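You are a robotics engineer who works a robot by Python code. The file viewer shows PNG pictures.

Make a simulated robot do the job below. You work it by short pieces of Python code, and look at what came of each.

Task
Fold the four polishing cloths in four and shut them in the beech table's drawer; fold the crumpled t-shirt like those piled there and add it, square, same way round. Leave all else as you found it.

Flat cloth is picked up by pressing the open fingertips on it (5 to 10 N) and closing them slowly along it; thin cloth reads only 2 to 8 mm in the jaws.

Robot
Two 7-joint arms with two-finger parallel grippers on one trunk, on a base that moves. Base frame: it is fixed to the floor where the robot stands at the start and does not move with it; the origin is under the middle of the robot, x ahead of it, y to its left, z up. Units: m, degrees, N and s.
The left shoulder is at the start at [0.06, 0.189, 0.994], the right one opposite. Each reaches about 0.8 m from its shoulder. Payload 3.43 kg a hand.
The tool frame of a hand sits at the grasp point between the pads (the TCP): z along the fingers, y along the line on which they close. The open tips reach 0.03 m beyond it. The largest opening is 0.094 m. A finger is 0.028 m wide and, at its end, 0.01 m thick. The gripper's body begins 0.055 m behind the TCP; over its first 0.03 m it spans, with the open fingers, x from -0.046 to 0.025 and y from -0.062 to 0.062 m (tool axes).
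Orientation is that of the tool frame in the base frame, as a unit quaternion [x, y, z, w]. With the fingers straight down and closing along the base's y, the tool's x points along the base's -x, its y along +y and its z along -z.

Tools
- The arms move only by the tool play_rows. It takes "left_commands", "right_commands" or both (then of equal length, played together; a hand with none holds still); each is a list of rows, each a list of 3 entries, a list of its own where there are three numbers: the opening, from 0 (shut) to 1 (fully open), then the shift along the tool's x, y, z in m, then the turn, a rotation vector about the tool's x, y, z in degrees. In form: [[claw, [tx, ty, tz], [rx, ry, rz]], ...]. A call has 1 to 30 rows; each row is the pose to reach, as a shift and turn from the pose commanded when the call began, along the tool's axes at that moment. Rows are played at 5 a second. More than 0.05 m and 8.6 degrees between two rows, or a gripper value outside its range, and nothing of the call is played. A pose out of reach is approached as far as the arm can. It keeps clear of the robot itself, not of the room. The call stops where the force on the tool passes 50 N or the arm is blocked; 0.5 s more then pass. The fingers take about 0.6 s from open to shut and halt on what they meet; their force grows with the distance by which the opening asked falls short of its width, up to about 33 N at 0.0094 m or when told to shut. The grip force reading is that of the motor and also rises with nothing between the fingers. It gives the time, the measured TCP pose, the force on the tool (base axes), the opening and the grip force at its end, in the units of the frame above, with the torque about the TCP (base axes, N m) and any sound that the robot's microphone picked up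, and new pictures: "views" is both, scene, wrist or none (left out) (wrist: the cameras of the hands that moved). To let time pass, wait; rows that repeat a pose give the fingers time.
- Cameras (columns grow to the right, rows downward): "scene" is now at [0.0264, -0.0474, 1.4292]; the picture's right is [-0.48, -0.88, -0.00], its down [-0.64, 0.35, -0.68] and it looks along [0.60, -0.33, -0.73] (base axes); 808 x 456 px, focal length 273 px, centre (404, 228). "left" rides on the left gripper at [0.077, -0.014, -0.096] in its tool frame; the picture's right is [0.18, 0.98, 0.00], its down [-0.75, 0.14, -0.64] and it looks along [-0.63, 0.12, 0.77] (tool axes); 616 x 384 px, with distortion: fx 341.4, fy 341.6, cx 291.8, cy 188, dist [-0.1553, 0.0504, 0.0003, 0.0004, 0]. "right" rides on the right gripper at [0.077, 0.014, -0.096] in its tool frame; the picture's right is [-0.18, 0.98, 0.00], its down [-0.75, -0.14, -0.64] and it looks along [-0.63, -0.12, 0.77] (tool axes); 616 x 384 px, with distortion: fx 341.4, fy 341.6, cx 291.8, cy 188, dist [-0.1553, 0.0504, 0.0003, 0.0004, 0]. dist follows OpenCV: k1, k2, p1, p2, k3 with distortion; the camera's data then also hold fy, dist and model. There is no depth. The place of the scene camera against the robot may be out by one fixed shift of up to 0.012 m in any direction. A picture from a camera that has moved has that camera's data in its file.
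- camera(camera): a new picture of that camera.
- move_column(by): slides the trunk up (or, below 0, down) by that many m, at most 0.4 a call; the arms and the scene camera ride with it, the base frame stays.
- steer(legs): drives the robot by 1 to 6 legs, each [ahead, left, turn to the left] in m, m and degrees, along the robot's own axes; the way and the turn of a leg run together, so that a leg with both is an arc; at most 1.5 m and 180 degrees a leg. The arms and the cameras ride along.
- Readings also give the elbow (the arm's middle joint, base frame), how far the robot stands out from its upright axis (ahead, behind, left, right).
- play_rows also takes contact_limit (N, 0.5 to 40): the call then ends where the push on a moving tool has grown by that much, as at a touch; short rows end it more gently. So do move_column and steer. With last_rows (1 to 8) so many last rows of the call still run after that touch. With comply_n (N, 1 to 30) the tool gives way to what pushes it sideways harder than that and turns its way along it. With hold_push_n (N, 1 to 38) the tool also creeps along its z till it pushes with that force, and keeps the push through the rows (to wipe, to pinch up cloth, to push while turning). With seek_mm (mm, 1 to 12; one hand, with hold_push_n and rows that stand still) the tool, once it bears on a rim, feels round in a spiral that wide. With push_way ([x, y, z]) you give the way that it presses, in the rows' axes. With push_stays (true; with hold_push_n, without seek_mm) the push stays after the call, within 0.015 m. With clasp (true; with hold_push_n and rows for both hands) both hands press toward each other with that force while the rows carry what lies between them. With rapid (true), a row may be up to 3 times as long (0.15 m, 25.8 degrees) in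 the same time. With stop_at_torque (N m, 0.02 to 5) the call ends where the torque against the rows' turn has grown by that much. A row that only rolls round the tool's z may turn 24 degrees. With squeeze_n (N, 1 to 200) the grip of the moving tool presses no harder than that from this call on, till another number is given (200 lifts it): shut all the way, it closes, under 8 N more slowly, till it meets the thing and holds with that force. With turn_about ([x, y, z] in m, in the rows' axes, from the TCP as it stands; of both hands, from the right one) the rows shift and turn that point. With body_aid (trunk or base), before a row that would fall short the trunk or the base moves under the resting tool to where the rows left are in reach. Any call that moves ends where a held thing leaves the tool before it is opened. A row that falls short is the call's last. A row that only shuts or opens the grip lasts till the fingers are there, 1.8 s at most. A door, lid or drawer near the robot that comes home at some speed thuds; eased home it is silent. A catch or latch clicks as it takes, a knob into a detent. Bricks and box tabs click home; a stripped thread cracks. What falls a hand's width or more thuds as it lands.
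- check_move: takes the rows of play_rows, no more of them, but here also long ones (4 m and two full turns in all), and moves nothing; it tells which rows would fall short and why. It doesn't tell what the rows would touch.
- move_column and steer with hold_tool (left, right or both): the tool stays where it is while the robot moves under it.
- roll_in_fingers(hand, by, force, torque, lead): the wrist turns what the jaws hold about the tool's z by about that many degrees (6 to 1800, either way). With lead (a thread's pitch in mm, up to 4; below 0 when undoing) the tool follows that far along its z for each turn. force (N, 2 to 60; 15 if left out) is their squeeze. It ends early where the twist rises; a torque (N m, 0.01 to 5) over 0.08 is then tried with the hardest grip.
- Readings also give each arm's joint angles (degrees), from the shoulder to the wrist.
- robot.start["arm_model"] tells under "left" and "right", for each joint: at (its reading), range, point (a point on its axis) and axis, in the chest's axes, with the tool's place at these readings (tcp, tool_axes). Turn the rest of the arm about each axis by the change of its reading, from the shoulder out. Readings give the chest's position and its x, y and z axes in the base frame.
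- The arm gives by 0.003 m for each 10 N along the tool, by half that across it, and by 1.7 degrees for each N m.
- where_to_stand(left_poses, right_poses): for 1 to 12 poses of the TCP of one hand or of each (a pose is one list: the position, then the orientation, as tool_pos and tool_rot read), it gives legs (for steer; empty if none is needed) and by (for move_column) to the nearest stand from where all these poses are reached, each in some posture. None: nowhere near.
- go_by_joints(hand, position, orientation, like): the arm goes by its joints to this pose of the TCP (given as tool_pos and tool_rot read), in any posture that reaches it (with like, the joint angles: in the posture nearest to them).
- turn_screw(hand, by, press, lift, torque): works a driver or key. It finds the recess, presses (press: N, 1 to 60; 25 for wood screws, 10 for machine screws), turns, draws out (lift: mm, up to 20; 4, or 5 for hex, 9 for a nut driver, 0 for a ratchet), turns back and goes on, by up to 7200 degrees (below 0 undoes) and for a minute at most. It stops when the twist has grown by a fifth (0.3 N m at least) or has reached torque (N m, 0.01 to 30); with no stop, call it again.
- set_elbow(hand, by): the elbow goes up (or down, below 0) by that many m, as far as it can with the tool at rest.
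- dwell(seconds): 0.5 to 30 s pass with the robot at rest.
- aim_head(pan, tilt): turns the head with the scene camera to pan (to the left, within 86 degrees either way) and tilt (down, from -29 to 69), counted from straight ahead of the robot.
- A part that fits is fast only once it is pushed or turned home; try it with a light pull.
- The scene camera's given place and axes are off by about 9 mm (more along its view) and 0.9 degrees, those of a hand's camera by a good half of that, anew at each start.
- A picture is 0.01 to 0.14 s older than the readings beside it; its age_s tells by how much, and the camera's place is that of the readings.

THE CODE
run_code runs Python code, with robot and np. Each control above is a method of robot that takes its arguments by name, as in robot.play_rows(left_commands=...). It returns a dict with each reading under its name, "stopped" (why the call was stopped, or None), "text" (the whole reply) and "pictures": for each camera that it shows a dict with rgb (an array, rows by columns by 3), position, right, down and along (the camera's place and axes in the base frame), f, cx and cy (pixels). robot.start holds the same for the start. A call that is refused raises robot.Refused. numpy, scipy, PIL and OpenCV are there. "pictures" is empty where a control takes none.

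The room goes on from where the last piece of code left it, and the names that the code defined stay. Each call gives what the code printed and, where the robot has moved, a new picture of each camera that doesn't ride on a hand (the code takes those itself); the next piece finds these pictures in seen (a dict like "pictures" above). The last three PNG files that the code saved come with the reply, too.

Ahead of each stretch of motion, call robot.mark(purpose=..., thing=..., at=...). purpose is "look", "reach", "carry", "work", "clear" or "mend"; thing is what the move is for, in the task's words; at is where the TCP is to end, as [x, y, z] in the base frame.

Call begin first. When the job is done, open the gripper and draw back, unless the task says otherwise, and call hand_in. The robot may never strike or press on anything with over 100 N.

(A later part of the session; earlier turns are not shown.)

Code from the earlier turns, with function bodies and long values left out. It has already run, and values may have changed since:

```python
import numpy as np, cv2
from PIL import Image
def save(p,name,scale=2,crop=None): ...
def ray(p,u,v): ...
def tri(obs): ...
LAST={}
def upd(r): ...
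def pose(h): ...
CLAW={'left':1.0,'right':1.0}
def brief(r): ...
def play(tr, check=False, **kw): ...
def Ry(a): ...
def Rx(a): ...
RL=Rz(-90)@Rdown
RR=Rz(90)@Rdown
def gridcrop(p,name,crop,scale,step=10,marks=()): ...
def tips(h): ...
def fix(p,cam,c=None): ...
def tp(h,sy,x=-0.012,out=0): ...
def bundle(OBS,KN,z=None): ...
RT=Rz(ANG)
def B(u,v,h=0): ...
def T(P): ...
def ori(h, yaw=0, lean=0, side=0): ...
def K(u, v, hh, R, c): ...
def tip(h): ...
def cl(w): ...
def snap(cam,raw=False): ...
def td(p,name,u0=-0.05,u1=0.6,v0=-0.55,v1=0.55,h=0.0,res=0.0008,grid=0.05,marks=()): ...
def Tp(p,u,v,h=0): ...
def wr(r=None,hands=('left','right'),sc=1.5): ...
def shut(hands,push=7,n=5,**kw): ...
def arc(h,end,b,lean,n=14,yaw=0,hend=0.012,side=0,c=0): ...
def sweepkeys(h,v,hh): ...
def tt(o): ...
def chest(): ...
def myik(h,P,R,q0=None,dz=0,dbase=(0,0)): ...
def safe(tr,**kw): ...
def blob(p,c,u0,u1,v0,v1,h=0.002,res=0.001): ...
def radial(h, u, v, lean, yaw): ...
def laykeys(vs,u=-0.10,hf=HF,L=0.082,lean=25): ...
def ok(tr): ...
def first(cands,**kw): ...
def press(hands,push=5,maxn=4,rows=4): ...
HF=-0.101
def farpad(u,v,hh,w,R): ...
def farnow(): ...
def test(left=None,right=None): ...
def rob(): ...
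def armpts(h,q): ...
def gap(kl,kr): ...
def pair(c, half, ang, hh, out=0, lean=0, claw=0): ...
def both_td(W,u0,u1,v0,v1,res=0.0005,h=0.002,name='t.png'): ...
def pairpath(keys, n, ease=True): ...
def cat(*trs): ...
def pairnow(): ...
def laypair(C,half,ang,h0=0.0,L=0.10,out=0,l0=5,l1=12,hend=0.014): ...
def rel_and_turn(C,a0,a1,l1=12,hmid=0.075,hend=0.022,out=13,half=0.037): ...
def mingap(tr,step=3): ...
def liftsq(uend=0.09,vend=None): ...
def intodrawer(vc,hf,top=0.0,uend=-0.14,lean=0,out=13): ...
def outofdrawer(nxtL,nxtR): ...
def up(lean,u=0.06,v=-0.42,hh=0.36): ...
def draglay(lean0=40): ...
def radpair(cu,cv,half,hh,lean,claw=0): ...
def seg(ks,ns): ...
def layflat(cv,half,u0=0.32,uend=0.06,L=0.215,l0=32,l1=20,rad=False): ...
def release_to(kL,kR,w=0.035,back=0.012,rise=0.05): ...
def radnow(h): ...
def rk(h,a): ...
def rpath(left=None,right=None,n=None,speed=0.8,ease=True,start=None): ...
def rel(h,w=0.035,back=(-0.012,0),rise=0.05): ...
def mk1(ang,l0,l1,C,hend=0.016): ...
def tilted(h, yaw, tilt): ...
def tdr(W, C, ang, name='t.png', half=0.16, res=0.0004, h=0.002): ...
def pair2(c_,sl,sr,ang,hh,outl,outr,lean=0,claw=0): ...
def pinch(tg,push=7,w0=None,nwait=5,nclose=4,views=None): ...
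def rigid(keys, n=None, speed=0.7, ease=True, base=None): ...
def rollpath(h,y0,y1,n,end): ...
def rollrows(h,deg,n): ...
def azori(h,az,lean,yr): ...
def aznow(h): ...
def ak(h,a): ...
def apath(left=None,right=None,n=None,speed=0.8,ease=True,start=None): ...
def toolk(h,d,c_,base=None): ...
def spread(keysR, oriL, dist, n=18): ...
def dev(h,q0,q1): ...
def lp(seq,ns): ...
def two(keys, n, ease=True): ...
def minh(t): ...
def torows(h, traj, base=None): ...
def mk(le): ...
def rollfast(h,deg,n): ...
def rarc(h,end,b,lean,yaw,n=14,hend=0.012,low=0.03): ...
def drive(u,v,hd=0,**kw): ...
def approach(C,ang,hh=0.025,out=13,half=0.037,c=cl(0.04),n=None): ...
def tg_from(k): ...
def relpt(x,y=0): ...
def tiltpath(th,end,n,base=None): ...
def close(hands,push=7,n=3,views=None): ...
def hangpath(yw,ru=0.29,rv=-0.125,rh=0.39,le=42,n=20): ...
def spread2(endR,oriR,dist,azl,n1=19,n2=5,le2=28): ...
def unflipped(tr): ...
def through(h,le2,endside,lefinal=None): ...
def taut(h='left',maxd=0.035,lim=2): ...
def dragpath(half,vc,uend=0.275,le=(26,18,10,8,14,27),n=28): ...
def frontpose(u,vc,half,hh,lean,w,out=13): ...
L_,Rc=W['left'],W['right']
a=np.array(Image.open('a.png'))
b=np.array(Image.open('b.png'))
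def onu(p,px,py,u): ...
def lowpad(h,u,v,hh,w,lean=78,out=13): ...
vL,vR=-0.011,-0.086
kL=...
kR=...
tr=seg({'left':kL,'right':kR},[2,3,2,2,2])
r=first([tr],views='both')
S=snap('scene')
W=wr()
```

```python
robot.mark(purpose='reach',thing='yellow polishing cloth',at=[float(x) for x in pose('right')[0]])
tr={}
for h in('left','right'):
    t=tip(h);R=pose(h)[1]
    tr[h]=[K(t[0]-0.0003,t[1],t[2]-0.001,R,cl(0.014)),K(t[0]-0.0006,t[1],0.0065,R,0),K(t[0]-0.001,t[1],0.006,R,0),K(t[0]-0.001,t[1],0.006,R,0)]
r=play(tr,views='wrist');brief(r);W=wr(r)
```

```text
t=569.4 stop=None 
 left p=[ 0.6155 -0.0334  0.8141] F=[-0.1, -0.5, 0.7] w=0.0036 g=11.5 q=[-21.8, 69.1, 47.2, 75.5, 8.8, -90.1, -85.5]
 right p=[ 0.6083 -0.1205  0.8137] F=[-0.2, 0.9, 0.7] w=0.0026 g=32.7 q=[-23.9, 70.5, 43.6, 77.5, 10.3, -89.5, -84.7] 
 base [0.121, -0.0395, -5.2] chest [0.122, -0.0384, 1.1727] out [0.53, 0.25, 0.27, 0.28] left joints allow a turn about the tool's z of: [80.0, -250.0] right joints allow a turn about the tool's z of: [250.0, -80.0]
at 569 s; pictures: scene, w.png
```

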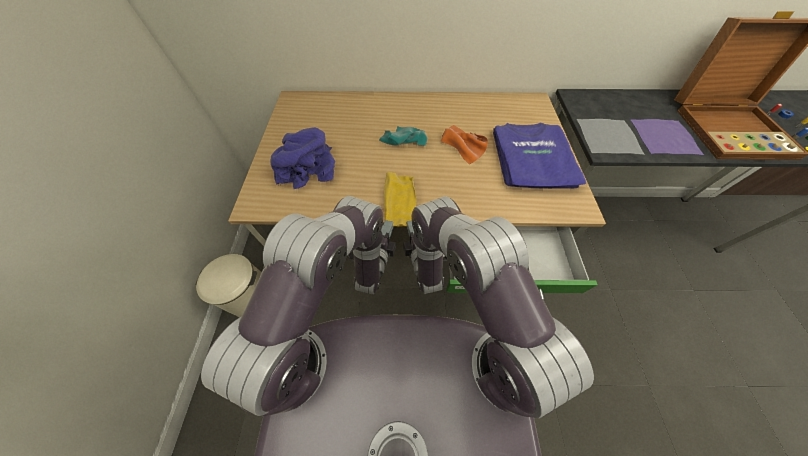

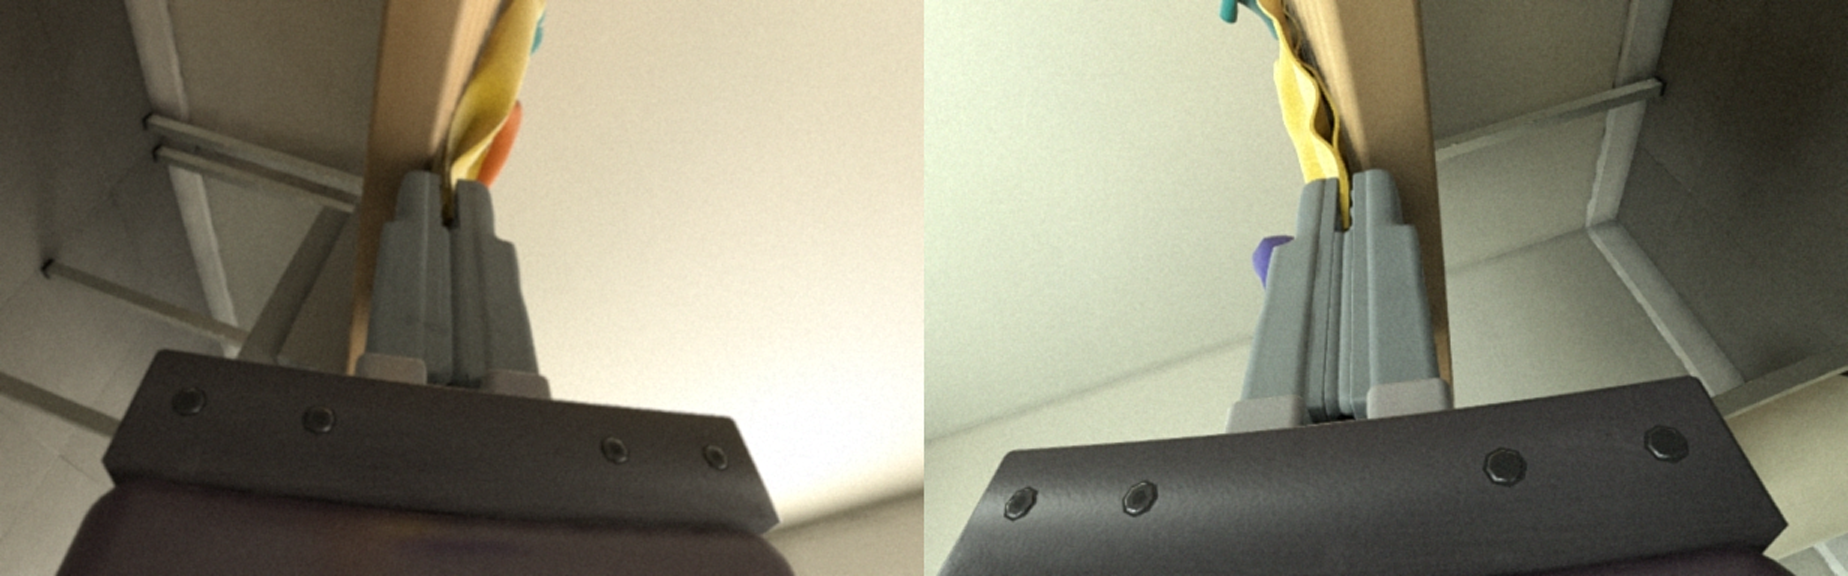

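```python
pn=pairnow();print(pn)
for (u,hh,le) in [(-0.004,0.006,78),(0.02,0.08,65),(0.03,0.16,50),(0.02,0.24,35),(-0.05,0.27,20),(-0.13,0.26,10),(-0.13,0.26,0),(-0.135,0.12,0),(-0.08,0.06,0),(-0.03,0.02,0),(-0.03,0.02,10),(-0.08,-0.02,0),(-0.135,-0.085,0),(-0.135,-0.085,10),(-0.135,-0.085,-10)]:
    a=pair((u,pn[1]),0.0375,0,hh,13,le,0)
    print((u,hh,le),myik('left',a[0][0],a[0][1]),myik('right',a[1][0],a[1][1]))
```

```text
[np.float64(-0.00444851834647296), np.float64(-0.04891845089139823), np.float64(0.037040506618360065), np.float64(0.3010109216507125), np.float64(0.005712234299438514)]
(-0.004, 0.006, 78) (array([-22.,  69.,  47.,  75.,   8., -90., -86.]), np.float64(0.0), np.float64(0.0)) (array([-23.,  71.,  44.,  77.,  10., -90., -85.]), np.float64(0.0), np.float64(0.0))
(0.02, 0.08, 65) (array([-19.,  46.,  42.,  95.,   4., -69., -84.]), np.float64(0.0), np.float64(0.0)) (array([-20.,  48.,  39.,  96.,   6., -69., -84.]), np.float64(0.0), np.float64(0.0))
(0.03, 0.16, 50) (array([-16.,  28.,  31., 105.,  -0., -36., -79.]), np.float64(0.0), np.float64(0.0)) (array([-18.,  30.,  29., 106.,   1., -37., -80.]), np.float64(0.0), np.float64(0.0))
(0.02, 0.24, 35) (array([-15.,  31.,  -4., 119., -56.,  -5., -22.]), np.float64(0.0), np.float64(0.0)) (array([-16.,  32.,  -5., 119., -55.,  -4., -22.]), np.float64(0.0), np.float64(0.0))
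(-0.05, 0.27, 20) (array([-16.,  10.,  19., 106.,  18.,  24., -92.]), np.float64(0.0), np.float64(0.0)) (array([-17.,  12.,  16., 107.,  18.,  23., -90.]), np.float64(0.0), np.float64(0.0))
(-0.13, 0.26, 10) (array([-18.,   4.,  18., 116.,  19.,  30., -89.]), np.float64(0.0), np.float64(0.0)) (array([-19.,   6.,  15., 117.,  19.,  29., -88.]), np.float64(0.0), np.float64(0.0))
(-0.13, 0.26, 0) (array([-16.,  10.,  17., 108.,  18.,  43., -87.]), np.float64(0.0), np.float64(0.0)) (array([-17.,  12.,  14., 108.,  18.,  43., -86.]), np.float64(0.0), np.float64(0.0))
(-0.135, 0.12, 0) (array([ -16.,   21.,   32.,  104.,   34.,   23., -105.]), np.float64(0.0), np.float64(0.0)) (array([ -17.,   23.,   29.,  105.,   35.,   22., -105.]), np.float64(0.0), np.float64(0.0))
(-0.08, 0.06, 0) (array([ -14.,   37.,   31.,   88.,   33.,   24., -106.]), np.float64(0.0), np.float64(0.0)) (array([ -15.,   39.,   28.,   89.,   33.,   24., -106.]), np.float64(0.0), np.float64(0.0))
(-0.03, 0.02, 0) (array([ -12.,   52.,   25.,   75.,   28.,   28., -102.]), np.float64(0.0), np.float64(0.0)) (array([ -13.,   54.,   22.,   76.,   28.,   28., -102.]), np.float64(0.0), np.float64(0.0))
(-0.03, 0.02, 10) (array([ -13.,   62.,   -2.,  103., -111.,  -11.,   35.]), np.float64(0.0), np.float64(0.0)) (array([ -15.,   63.,   -3.,  103., -113.,  -11.,   38.]), np.float64(0.0), np.float64(0.0))
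(-0.08, -0.02, 0) (array([ -14.,   65.,    2.,  100., -126.,  -16.,   51.]), np.float64(0.0), np.float64(0.0)) (array([ -15.,   66.,    1.,  100., -127.,  -16.,   53.]), np.float64(0.0), np.float64(0.0))
(-0.135, -0.085, 0) (array([-16.,  73.,   5., 103., -69., -13.,  -5.]), np.float64(0.0), np.float64(0.0)) (array([-17.,  74.,   4., 103., -70., -13.,  -3.]), np.float64(0.0), np.float64(0.0))
(-0.135, -0.085, 10) (array([-18.,  62.,  28.,  97., -26., -22., -48.]), np.float64(0.0), np.float64(0.0)) (array([-20.,  63.,  25.,  97., -25., -21., -47.]), np.float64(0.0), np.float64(0.0))
(-0.135, -0.085, -10) (array([ -14.,   74.,    6.,   93., -130.,  -20.,   57.]), np.float64(0.0), np.float64(0.0)) (array([ -16.,   75.,    5.,   93., -130.,  -20.,   58.]), np.float64(0.0), np.float64(0.0))
at 569 s; pictures: none, as the robot has not moved
```

```python
robot.mark(purpose='reach',thing='yellow polishing cloth',at=[float(x) for x in pose('left')[0]])
r=upd(robot.play_rows(left_commands=[[cl(0.0075),[0,0,0.0003],[0,0,0]],[0,[0,0,0.0006],[0,0,0]],[0,[0,0,0.0006],[0,0,0]],[0,[0,0,0.0006],[0,0,0]]]));brief(r)
pn=pairnow();vc=pn[1]
ks=[pn+[13,78,0],[0.005,vc,0.0375,0,0.06,13,73,0],[0.025,vc,0.0375,0,0.15,13,65,0],[0.02,vc,0.0375,0,0.235,13,58,0],[-0.04,vc,0.0375,0,0.255,13,58,0],[-0.15,vc,0.0375,0,0.24,13,60,0]]
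tr=pairpath(ks,20)
print(ok(tr)); 
for i in (5,10,15,19): print(myik('left',*tr['left'][i][:2]))
```

```text
t=570.6 stop=None 
 left p=[ 0.6165 -0.0333  0.8138] F=[0.0, -0.6, 0.6] w=0.0033 g=32.7 q=[-21.7, 69.1, 47.1, 75.4, 8.7, -89.8, -85.5]
 right p=[ 0.6084 -0.1205  0.8138] F=[-0.4, 0.8, 0.6] w=0.0026 g=33.1 q=[-23.9, 70.5, 43.6, 77.6, 10.3, -89.6, -84.7] 
 base [0.121, -0.0395, -5.2] chest [0.122, -0.0384, 1.1727] out [0.53, 0.25, 0.27, 0.28] left joints allow a turn about the tool's z of: [80.0, -250.0]
(True, 'every row is in reach')
(array([-19.,  42.,  43.,  99.,   5., -73., -85.]), np.float64(0.0), np.float64(0.0))
(array([-18.,  19.,  31., 114.,   4., -44., -83.]), np.float64(0.0), np.float64(0.0))
(array([-27.,   8.,  29., 137.,  13., -54., -84.]), np.float64(0.0), np.float64(0.0))
(array([-39.,   7.,  33., 147.,  23., -67., -79.]), np.float64(0.0), np.float64(0.0))
at 571 s; pictures: scene
```

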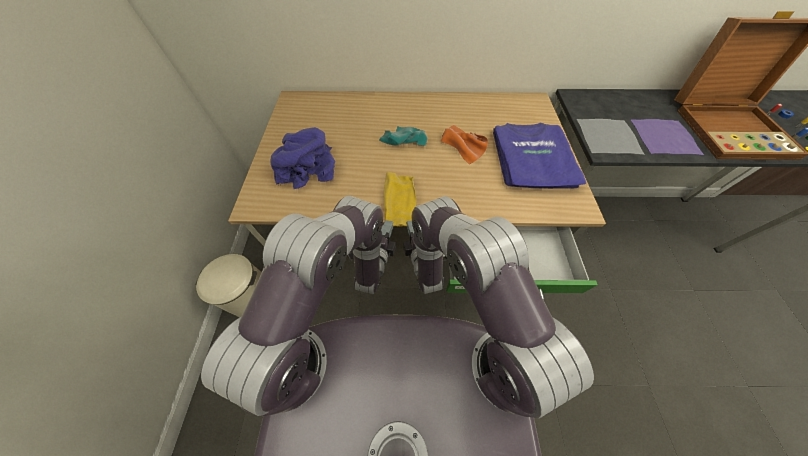

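```python
ks=[pn+[13,78,0],[0.005,vc,0.0375,0,0.06,13,72,0],[0.025,vc,0.0375,0,0.15,13,62,0],[0.015,vc,0.0375,0,0.23,13,52,0],[-0.045,vc,0.0375,0,0.25,13,47,0],[-0.15,vc,0.0375,0,0.235,13,40,0]]
tr=pairpath(ks,20)
for i in (5,10,13,15,19): print(myik('left',*tr['left'][i][:2]))
robot.mark(purpose='carry',thing='yellow polishing cloth',at=[float(x) for x in tr['right'][-1][0]])
r=safe(tr,views='wrist');W=wr(r)
```

```text
(array([-19.,  42.,  43.,  99.,   5., -71., -84.]), np.float64(0.0), np.float64(0.0))
(array([-17.,  19.,  29., 113.,   2., -36., -82.]), np.float64(0.0), np.float64(0.0))
(array([-20.,   8.,  25., 124.,   5., -27., -81.]), np.float64(0.0), np.float64(0.0))
(array([-23.,   4.,  24., 132.,   8., -27., -81.]), np.float64(0.0), np.float64(0.0))
(array([-29.,   0.,  22., 144.,  14., -28., -80.]), np.float64(0.0), np.float64(0.0))
t=575.2 stop=None 
 left p=[ 0.4801 -0.0196  1.0587] F=[0.1, -0.9, 0.6] w=0.0033 g=32.7 q=[-28.8, -6.0, 30.2, 139.2, 14.5, -25.6, -81.2]
 right p=[ 0.4707 -0.1089  1.0587] F=[-0.1, 0.6, 0.4] w=0.0026 g=32.6 q=[-32.0, -3.3, 27.7, 139.7, 18.3, -26.7, -82.6] 
 base [0.121, -0.0395, -5.2] chest [0.1206, -0.038, 1.1725] out [0.39, 0.25, 0.28, 0.28] left joints allow a turn about the tool's z of: [90.0, -260.0] right joints allow a turn about the tool's z of: [260.0, -90.0]
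tips [-0.1505 -0.01    0.2344] [-0.152  -0.0862  0.2345]
at 576 s; pictures: scene, w.png
```

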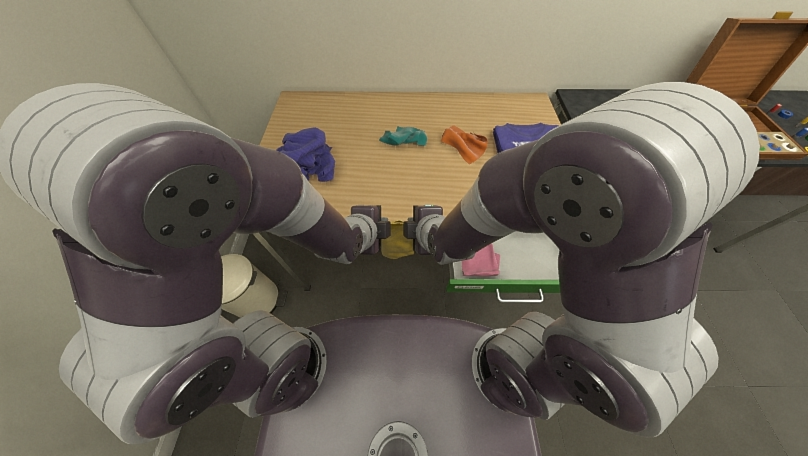

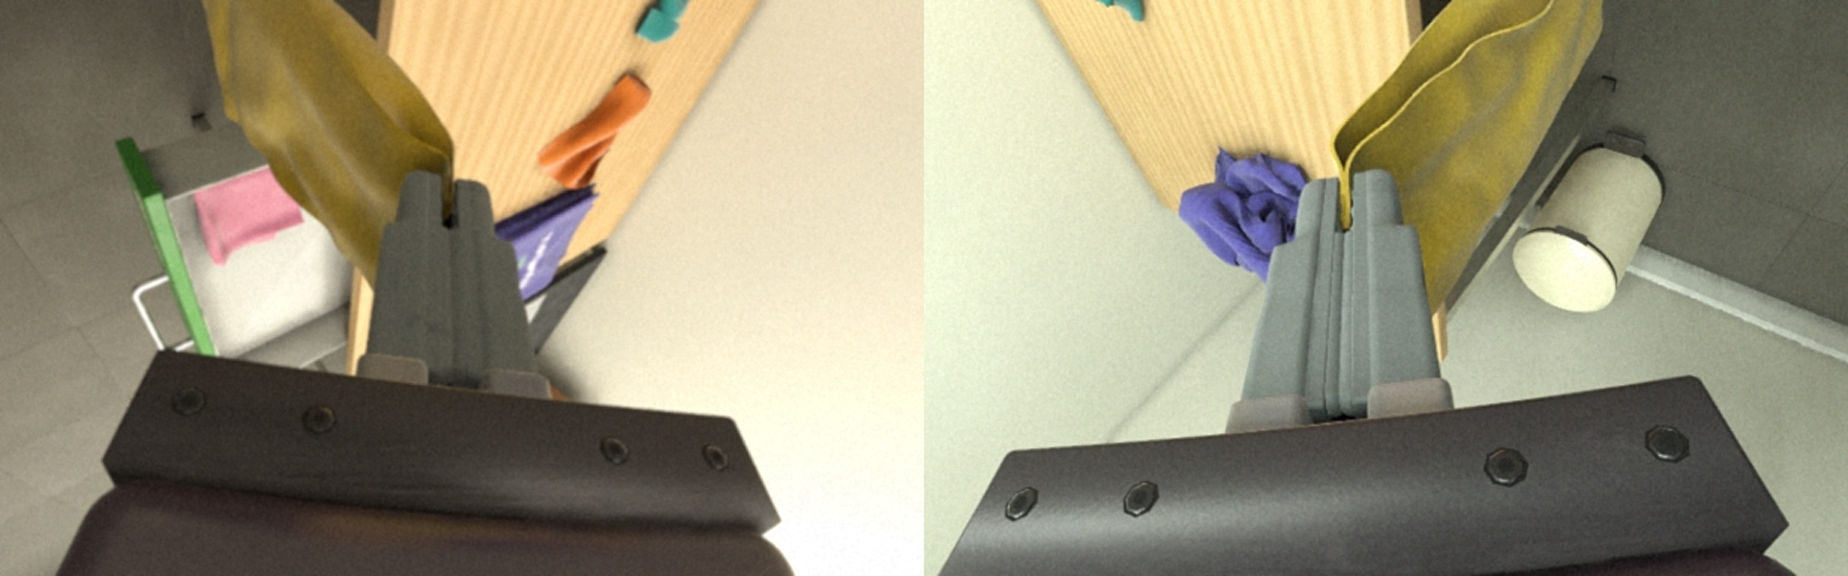

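```python
S0=snap('scene');WL0=snap('left')
robot.mark(purpose='carry',thing='yellow polishing cloth',at=[float(x) for x in B(-0.17,-0.59,0.257)])
r=drive(-0.52,-0.553);brief(r)
robot.dwell(seconds=1.0)
S1=snap('scene');W=wr()
gridcrop(S1,'s.png',(280,170,520,330),5);gridcrop(S0,'s0.png',(420,200,600,320),5)
print(tip('left'),tip('right'))
```

```text
stopped None rob [-0.5235 -0.5543 -0.1   ]
t=580.0 stop=None 
 left p=[ 0.4414 -0.5175  1.0592] F=[-0.2, -0.8, 0.3] w=0.0033 g=33.0 q=[-28.9, -6.0, 30.1, 139.3, 14.7, -25.6, -81.3]
 right p=[ 0.4327 -0.6065  1.0589] F=[-0.3, 1.0, 0.2] w=0.0026 g=33.1 q=[-32.0, -3.3, 27.7, 139.7, 18.3, -26.8, -82.6] 
 base [0.0793, -0.5377, -5.1] chest [0.0823, -0.5363, 1.1727] out [0.39, 0.25, 0.28, 0.28]
[-0.1456 -0.5094  0.2349] [-0.1464 -0.5853  0.2347]
at 581 s; pictures: scene, w.png, s.png, s0.png
```

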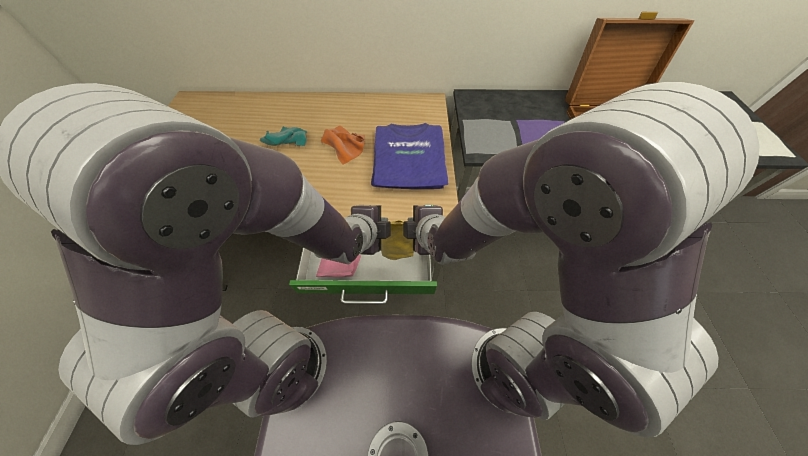

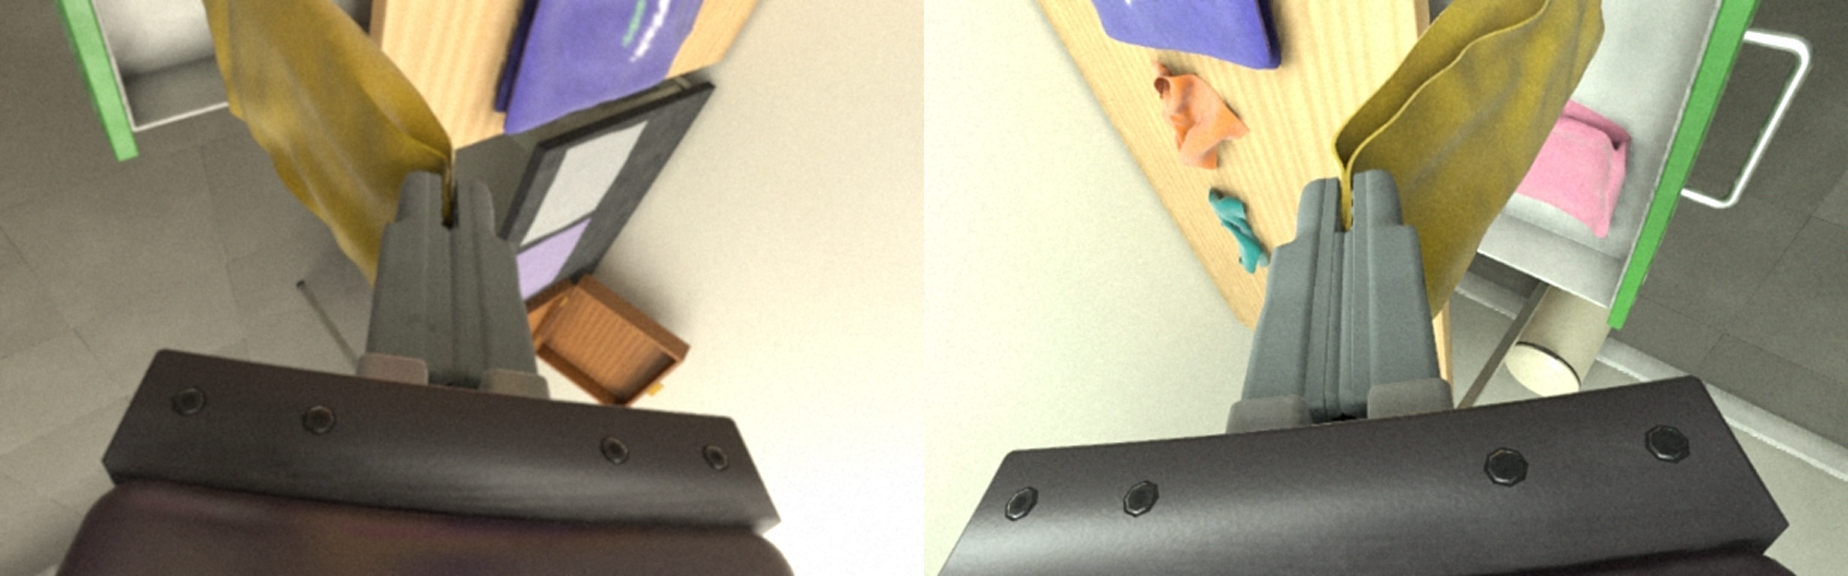

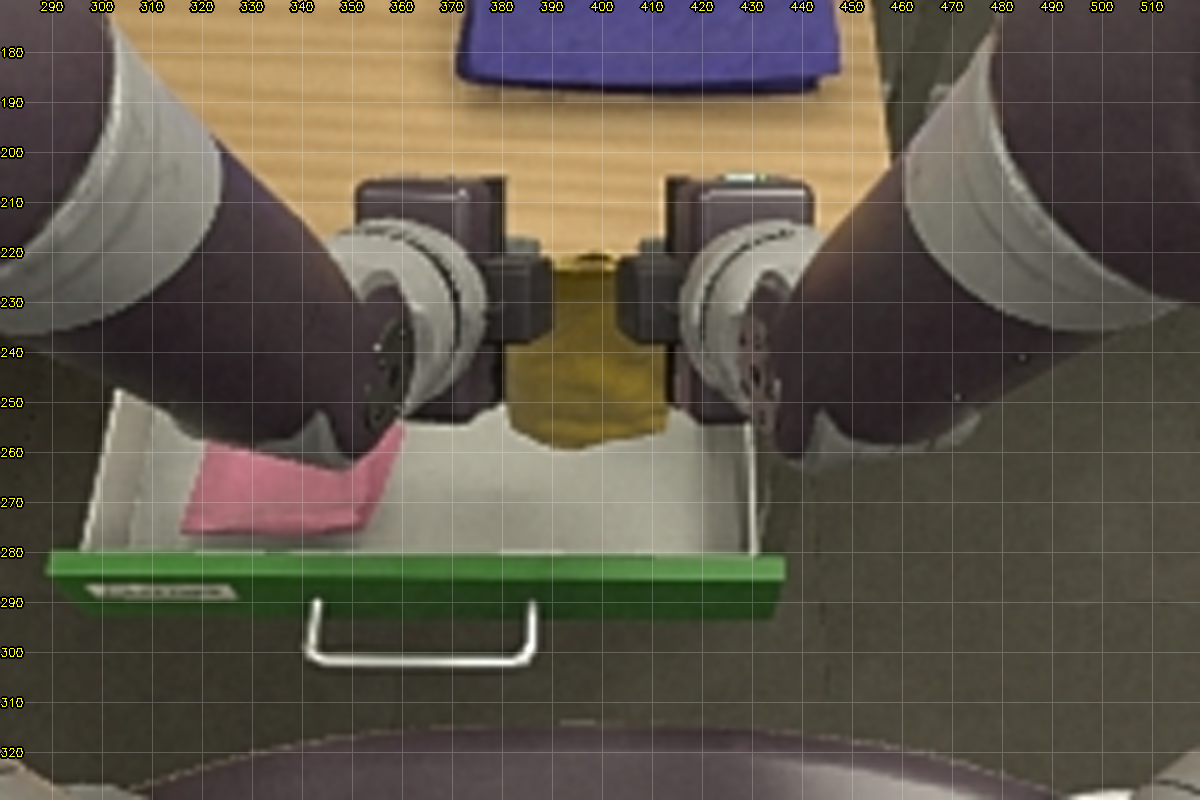

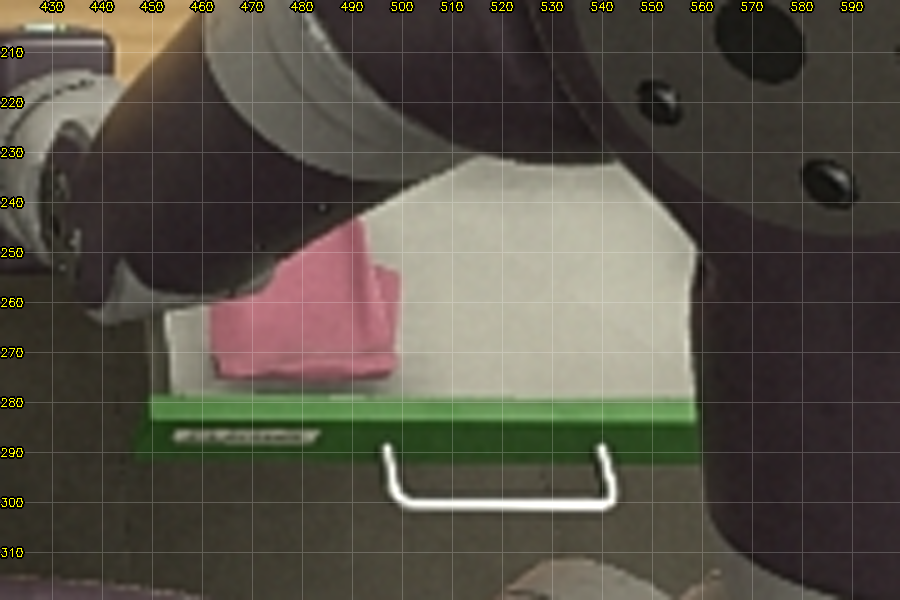

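```python
X,e=tri([(S0,449.7,283.3),(S1,288.8,284.0)]);print('front top left',T(X),e)
X,e=tri([(S0,449.7,278.7),(S1,290.3,279.7)]);print('back top left',T(X),e)
X,e=tri([(S1,436.5,285.2),(W['left'],118/1.5,161/1.5)]);print('front top right',T(X),e)
X,e=tri([(S1,436.0,281),(W['left'],137/1.5,157/1.5)]);print('back top right',T(X),e)
for px in [(382,254),(394,259),(413,255.5)]:
    print([Tp(S1,*px,h) for h in (0.01,0.02,0.03)])
print(Tp(S1,429,279,-0.03),Tp(S1,425,270,HF), HF)
save(W['left'],'a.png',2.5);save(W['right'],'b.png',2.5)
```

```text
front top left [-0.213  -0.2066 -0.0223] [array([-0. , -0.6]), array([-0.1,  0.6])]
back top left [-0.1983 -0.208  -0.0226] [array([-0. , -0.4]), array([-0. ,  0.4])]
front top right [-0.208  -0.6688 -0.0267] [array([ 0.7, -1.8]), array([-5.9, -1.1])]
back top right [-0.1953 -0.6675 -0.0229] [array([ 0.6, -1.9]), array([-6.1, -1.1])]
[array([-0.1237, -0.4949,  0.01  ]), array([-0.1286, -0.4957,  0.02  ]), array([-0.1334, -0.4966,  0.03  ])]
[array([-0.1412, -0.5333,  0.01  ]), array([-0.1458, -0.5337,  0.02  ]), array([-0.1504, -0.5341,  0.03  ])]
[array([-0.129 , -0.5933,  0.01  ]), array([-0.1338, -0.593 ,  0.02  ]), array([-0.1386, -0.5926,  0.03  ])]
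[-0.1922 -0.6442 -0.03  ] [-0.1321 -0.6388 -0.101 ] -0.101
at 581 s; pictures: a.png, b.png
```

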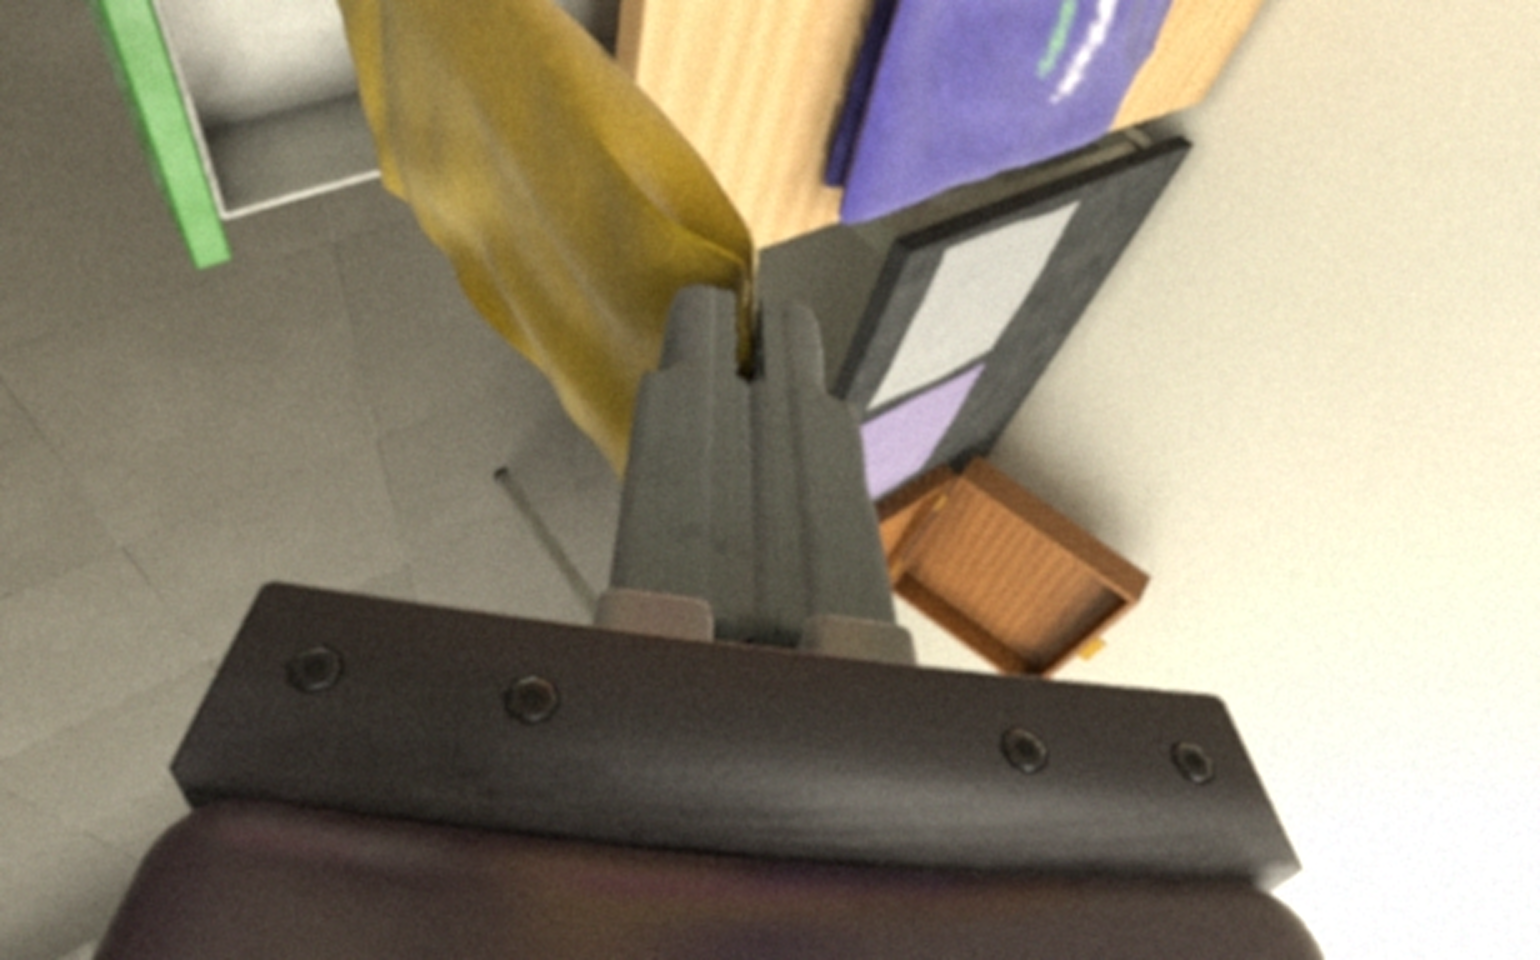

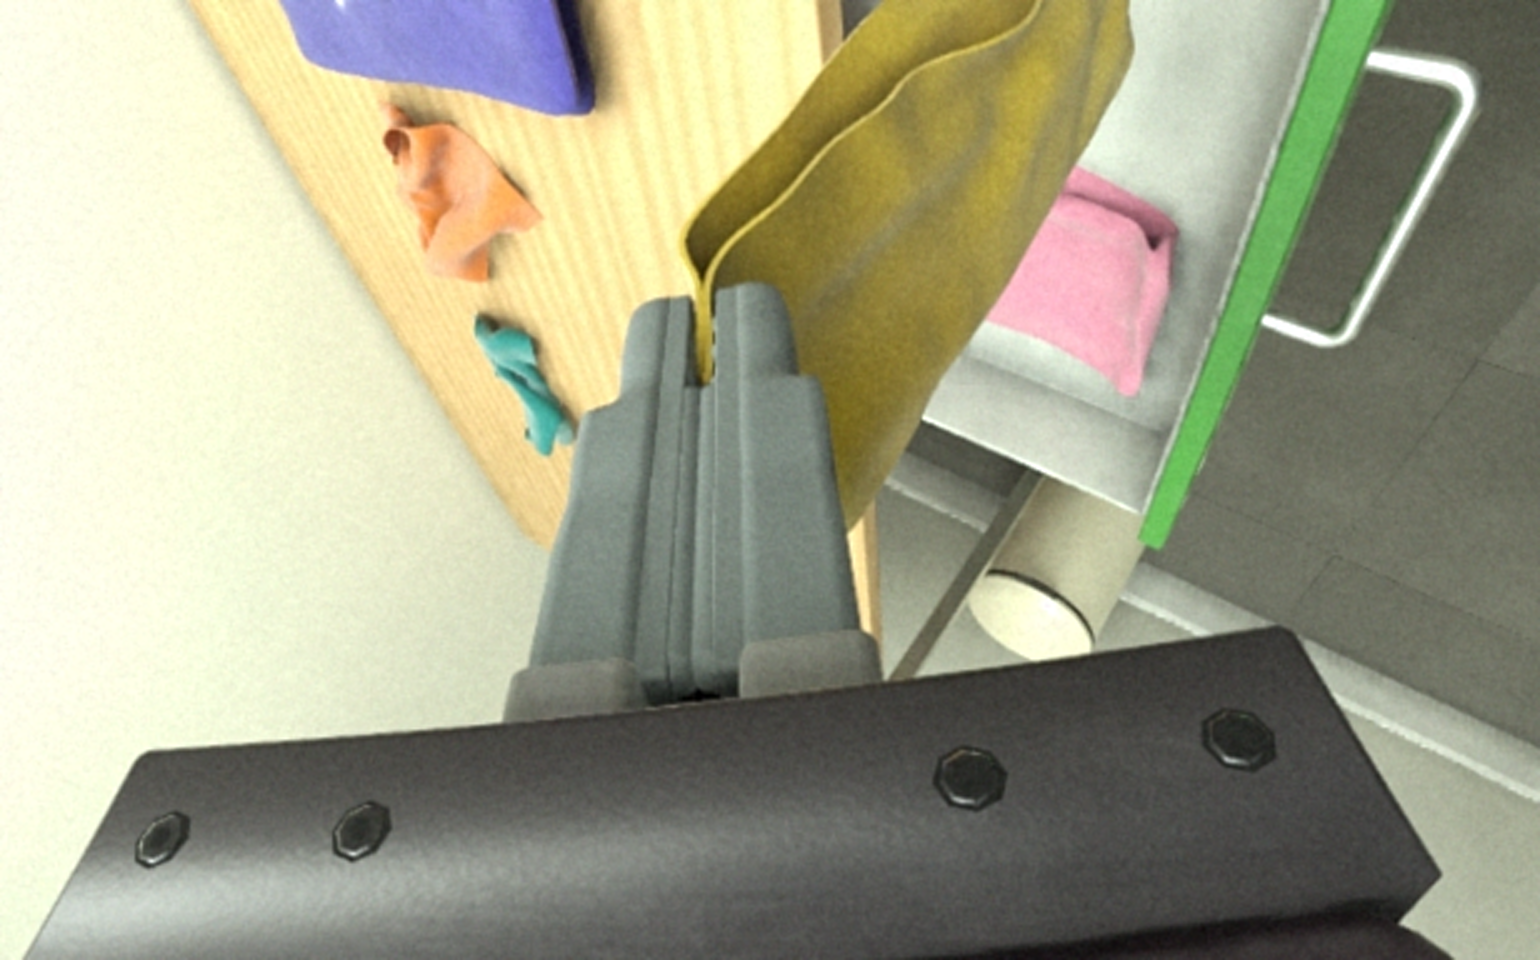

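```python
pn=pairnow();vc=-0.549;hf=0.038
ks=[pn+[13,40,0],[-0.165,vc,hf,0,0.16,13,36,0],[-0.158,vc,hf,0,0.122,13,35,0],[-0.115,vc,hf,0,0.09,13,35,0],[-0.075,vc,hf,0,0.055,13,35,0],[-0.045,vc,hf,0,0.02,13,35,0]]
tr=pairpath(ks,16)
for i in (3,7,11,15): print(myik('left',*tr['left'][i][:2]))
robot.mark(purpose='work',thing='yellow polishing cloth (second fold, in the drawer)',at=[float(x) for x in tr['right'][-1][0]])
r=safe(tr,views='wrist');W=wr(r);S1=snap('scene');gridcrop(S1,'s.png',(330,190,480,300),7)
```

```text
(array([-30.,   2.,  39., 135.,  10., -35., -75.]), np.float64(0.0), np.float64(0.0))
(array([-27.,  16.,  45., 124.,   5., -42., -72.]), np.float64(0.0), np.float64(0.0))
(array([-21.,  32.,  40., 111.,  -1., -40., -72.]), np.float64(0.0), np.float64(0.0))
(array([-18.,  44.,  36., 102.,  -3., -39., -73.]), np.float64(0.0), np.float64(0.0))
t=584.9 stop=None 
 left p=[ 0.5433 -0.5289  0.8454] F=[-0.1, -0.8, 0.4] w=0.0033 g=33.3 q=[-18.3, 39.3, 43.8, 96.8, -3.1, -37.1, -72.6]
 right p=[ 0.5355 -0.6182  0.8455] F=[-0.1, 0.9, 0.5] w=0.0026 g=32.6 q=[-20.0, 41.1, 40.9, 98.1, -2.0, -37.2, -72.3] 
 base [0.0793, -0.5378, -5.1] chest [0.0836, -0.5379, 1.1727] out [0.49, 0.25, 0.27, 0.27] left joints allow a turn about the tool's z of: [100.0, -240.0] right joints allow a turn about the tool's z of: [240.0, -100.0]
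tips [-0.0452 -0.5118  0.0195] [-0.0452 -0.588   0.0196]
at 585 s; pictures: scene, w.png, s.png
```

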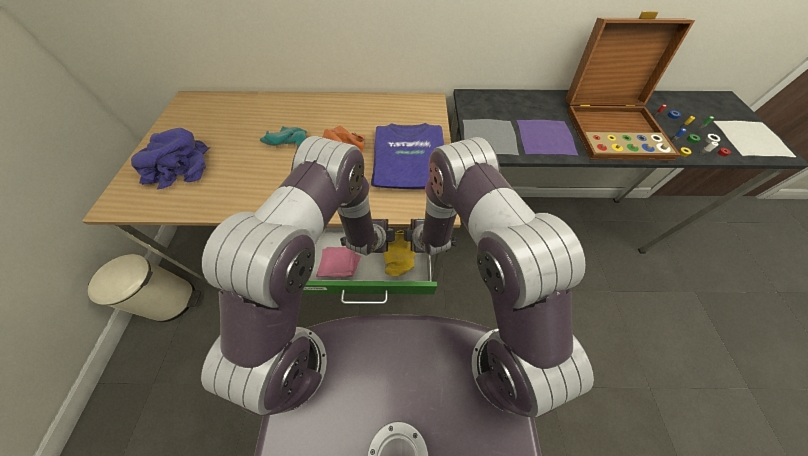

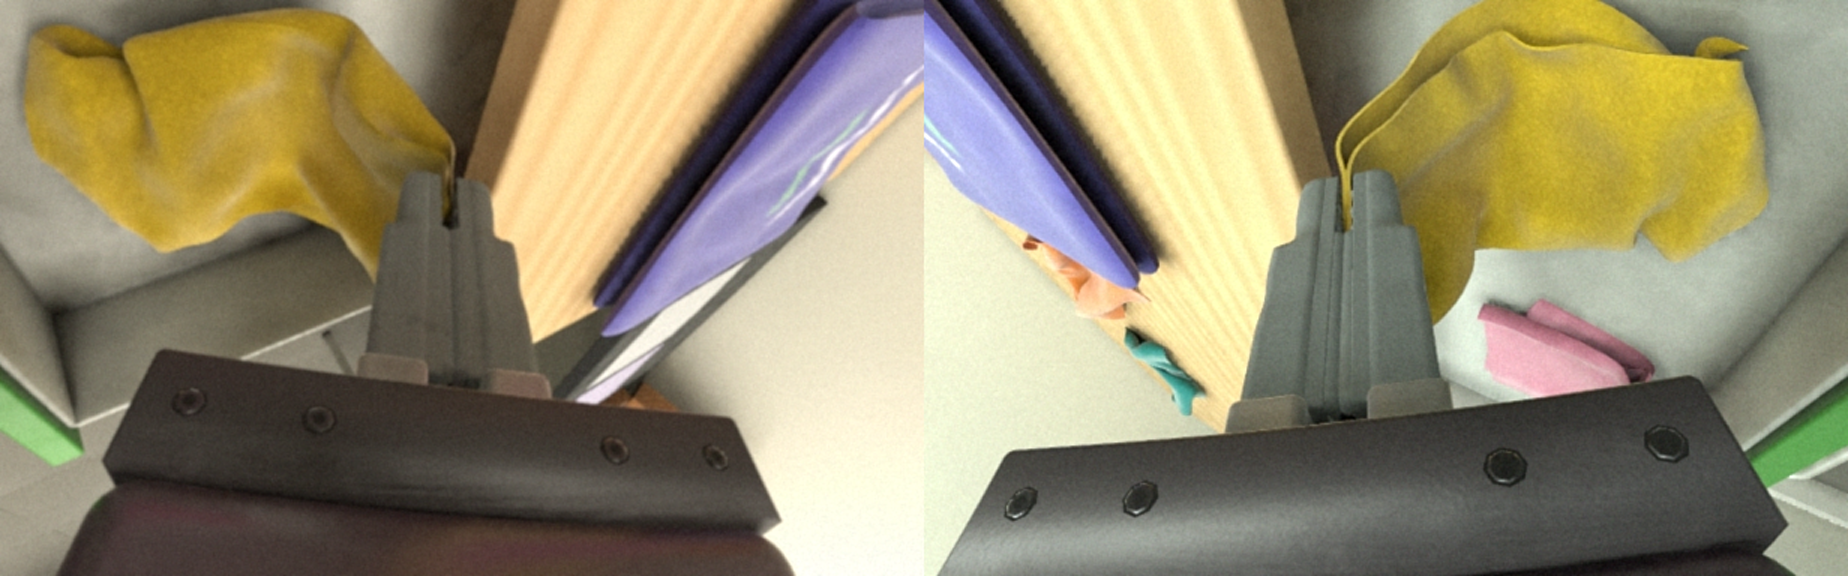

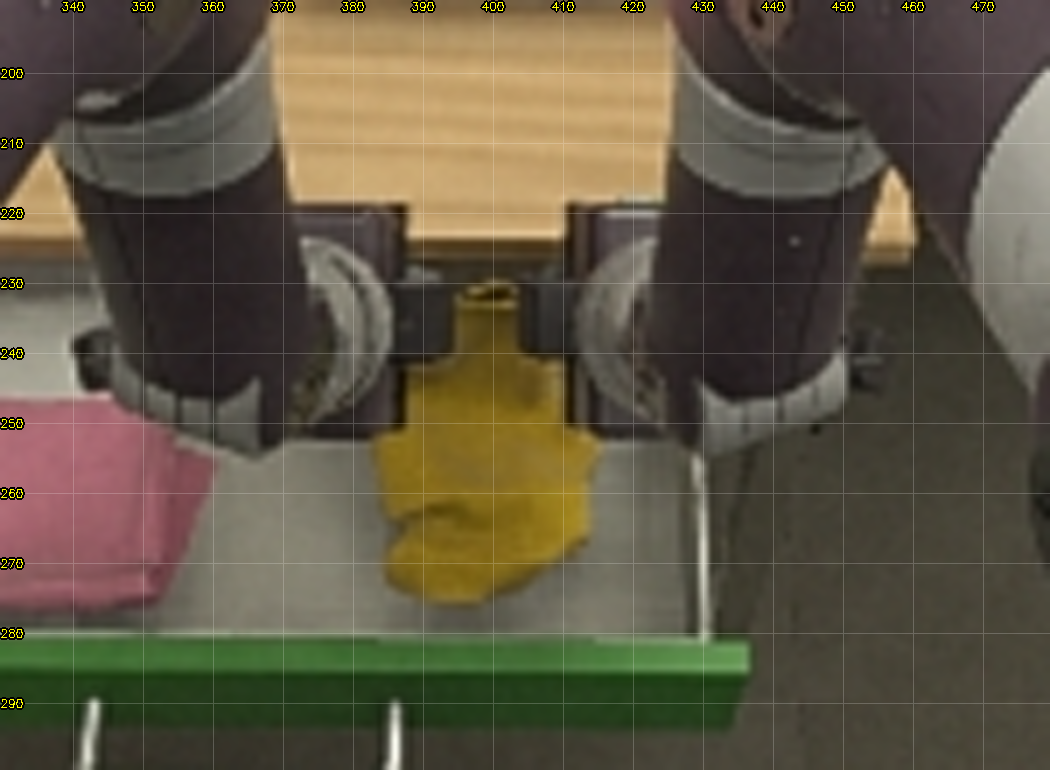

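```python
W['scene']=S1
both_td(W,-0.21,0.03,-0.66,-0.44,res=0.0004,h=HF+0.005)
```

```text
at 585 s; pictures: t.png
```

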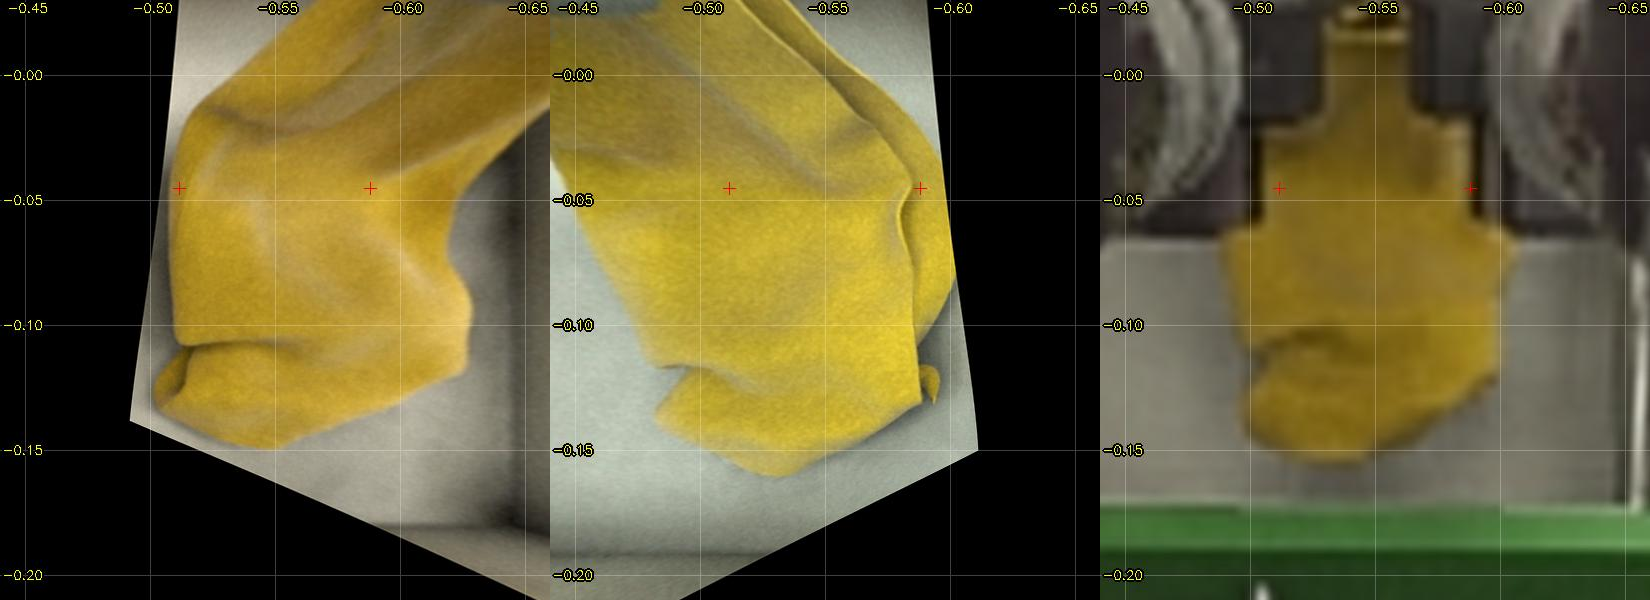

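```python
pn=pairnow()
ks=[pn+[13,35,0],[-0.028,vc,hf,0,0.034,13,35,0],[-0.014,vc,hf,0,0.040,13,35,0]]
tr=pairpath(ks,5)
r=safe(tr,views='wrist');W=wr(r);S1=snap('scene');W['scene']=S1
both_td(W,-0.21,0.03,-0.66,-0.44,res=0.0004,h=HF+0.01)
```

```text
t=586.6 stop=None 
 left p=[ 0.5752 -0.5318  0.8669] F=[-0.1, -0.7, 0.3] w=0.0033 g=32.8 q=[-16.5, 38.3, 40.0, 94.8, -5.8, -30.4, -71.4]
 right p=[ 0.5664 -0.6202  0.8661] F=[-0.2, 0.7, 0.4] w=0.0026 g=33.1 q=[-18.3, 40.1, 37.2, 96.0, -4.3, -30.5, -71.6] 
 base [0.0793, -0.5378, -5.1] chest [0.0835, -0.5379, 1.1726] out [0.52, 0.25, 0.27, 0.27] left joints allow a turn about the tool's z of: [100.0, -240.0] right joints allow a turn about the tool's z of: [240.0, -100.0]
tips [-0.0131 -0.5119  0.041 ] [-0.0142 -0.5873  0.0402]
at 587 s; pictures: scene, w.png, t.png
```

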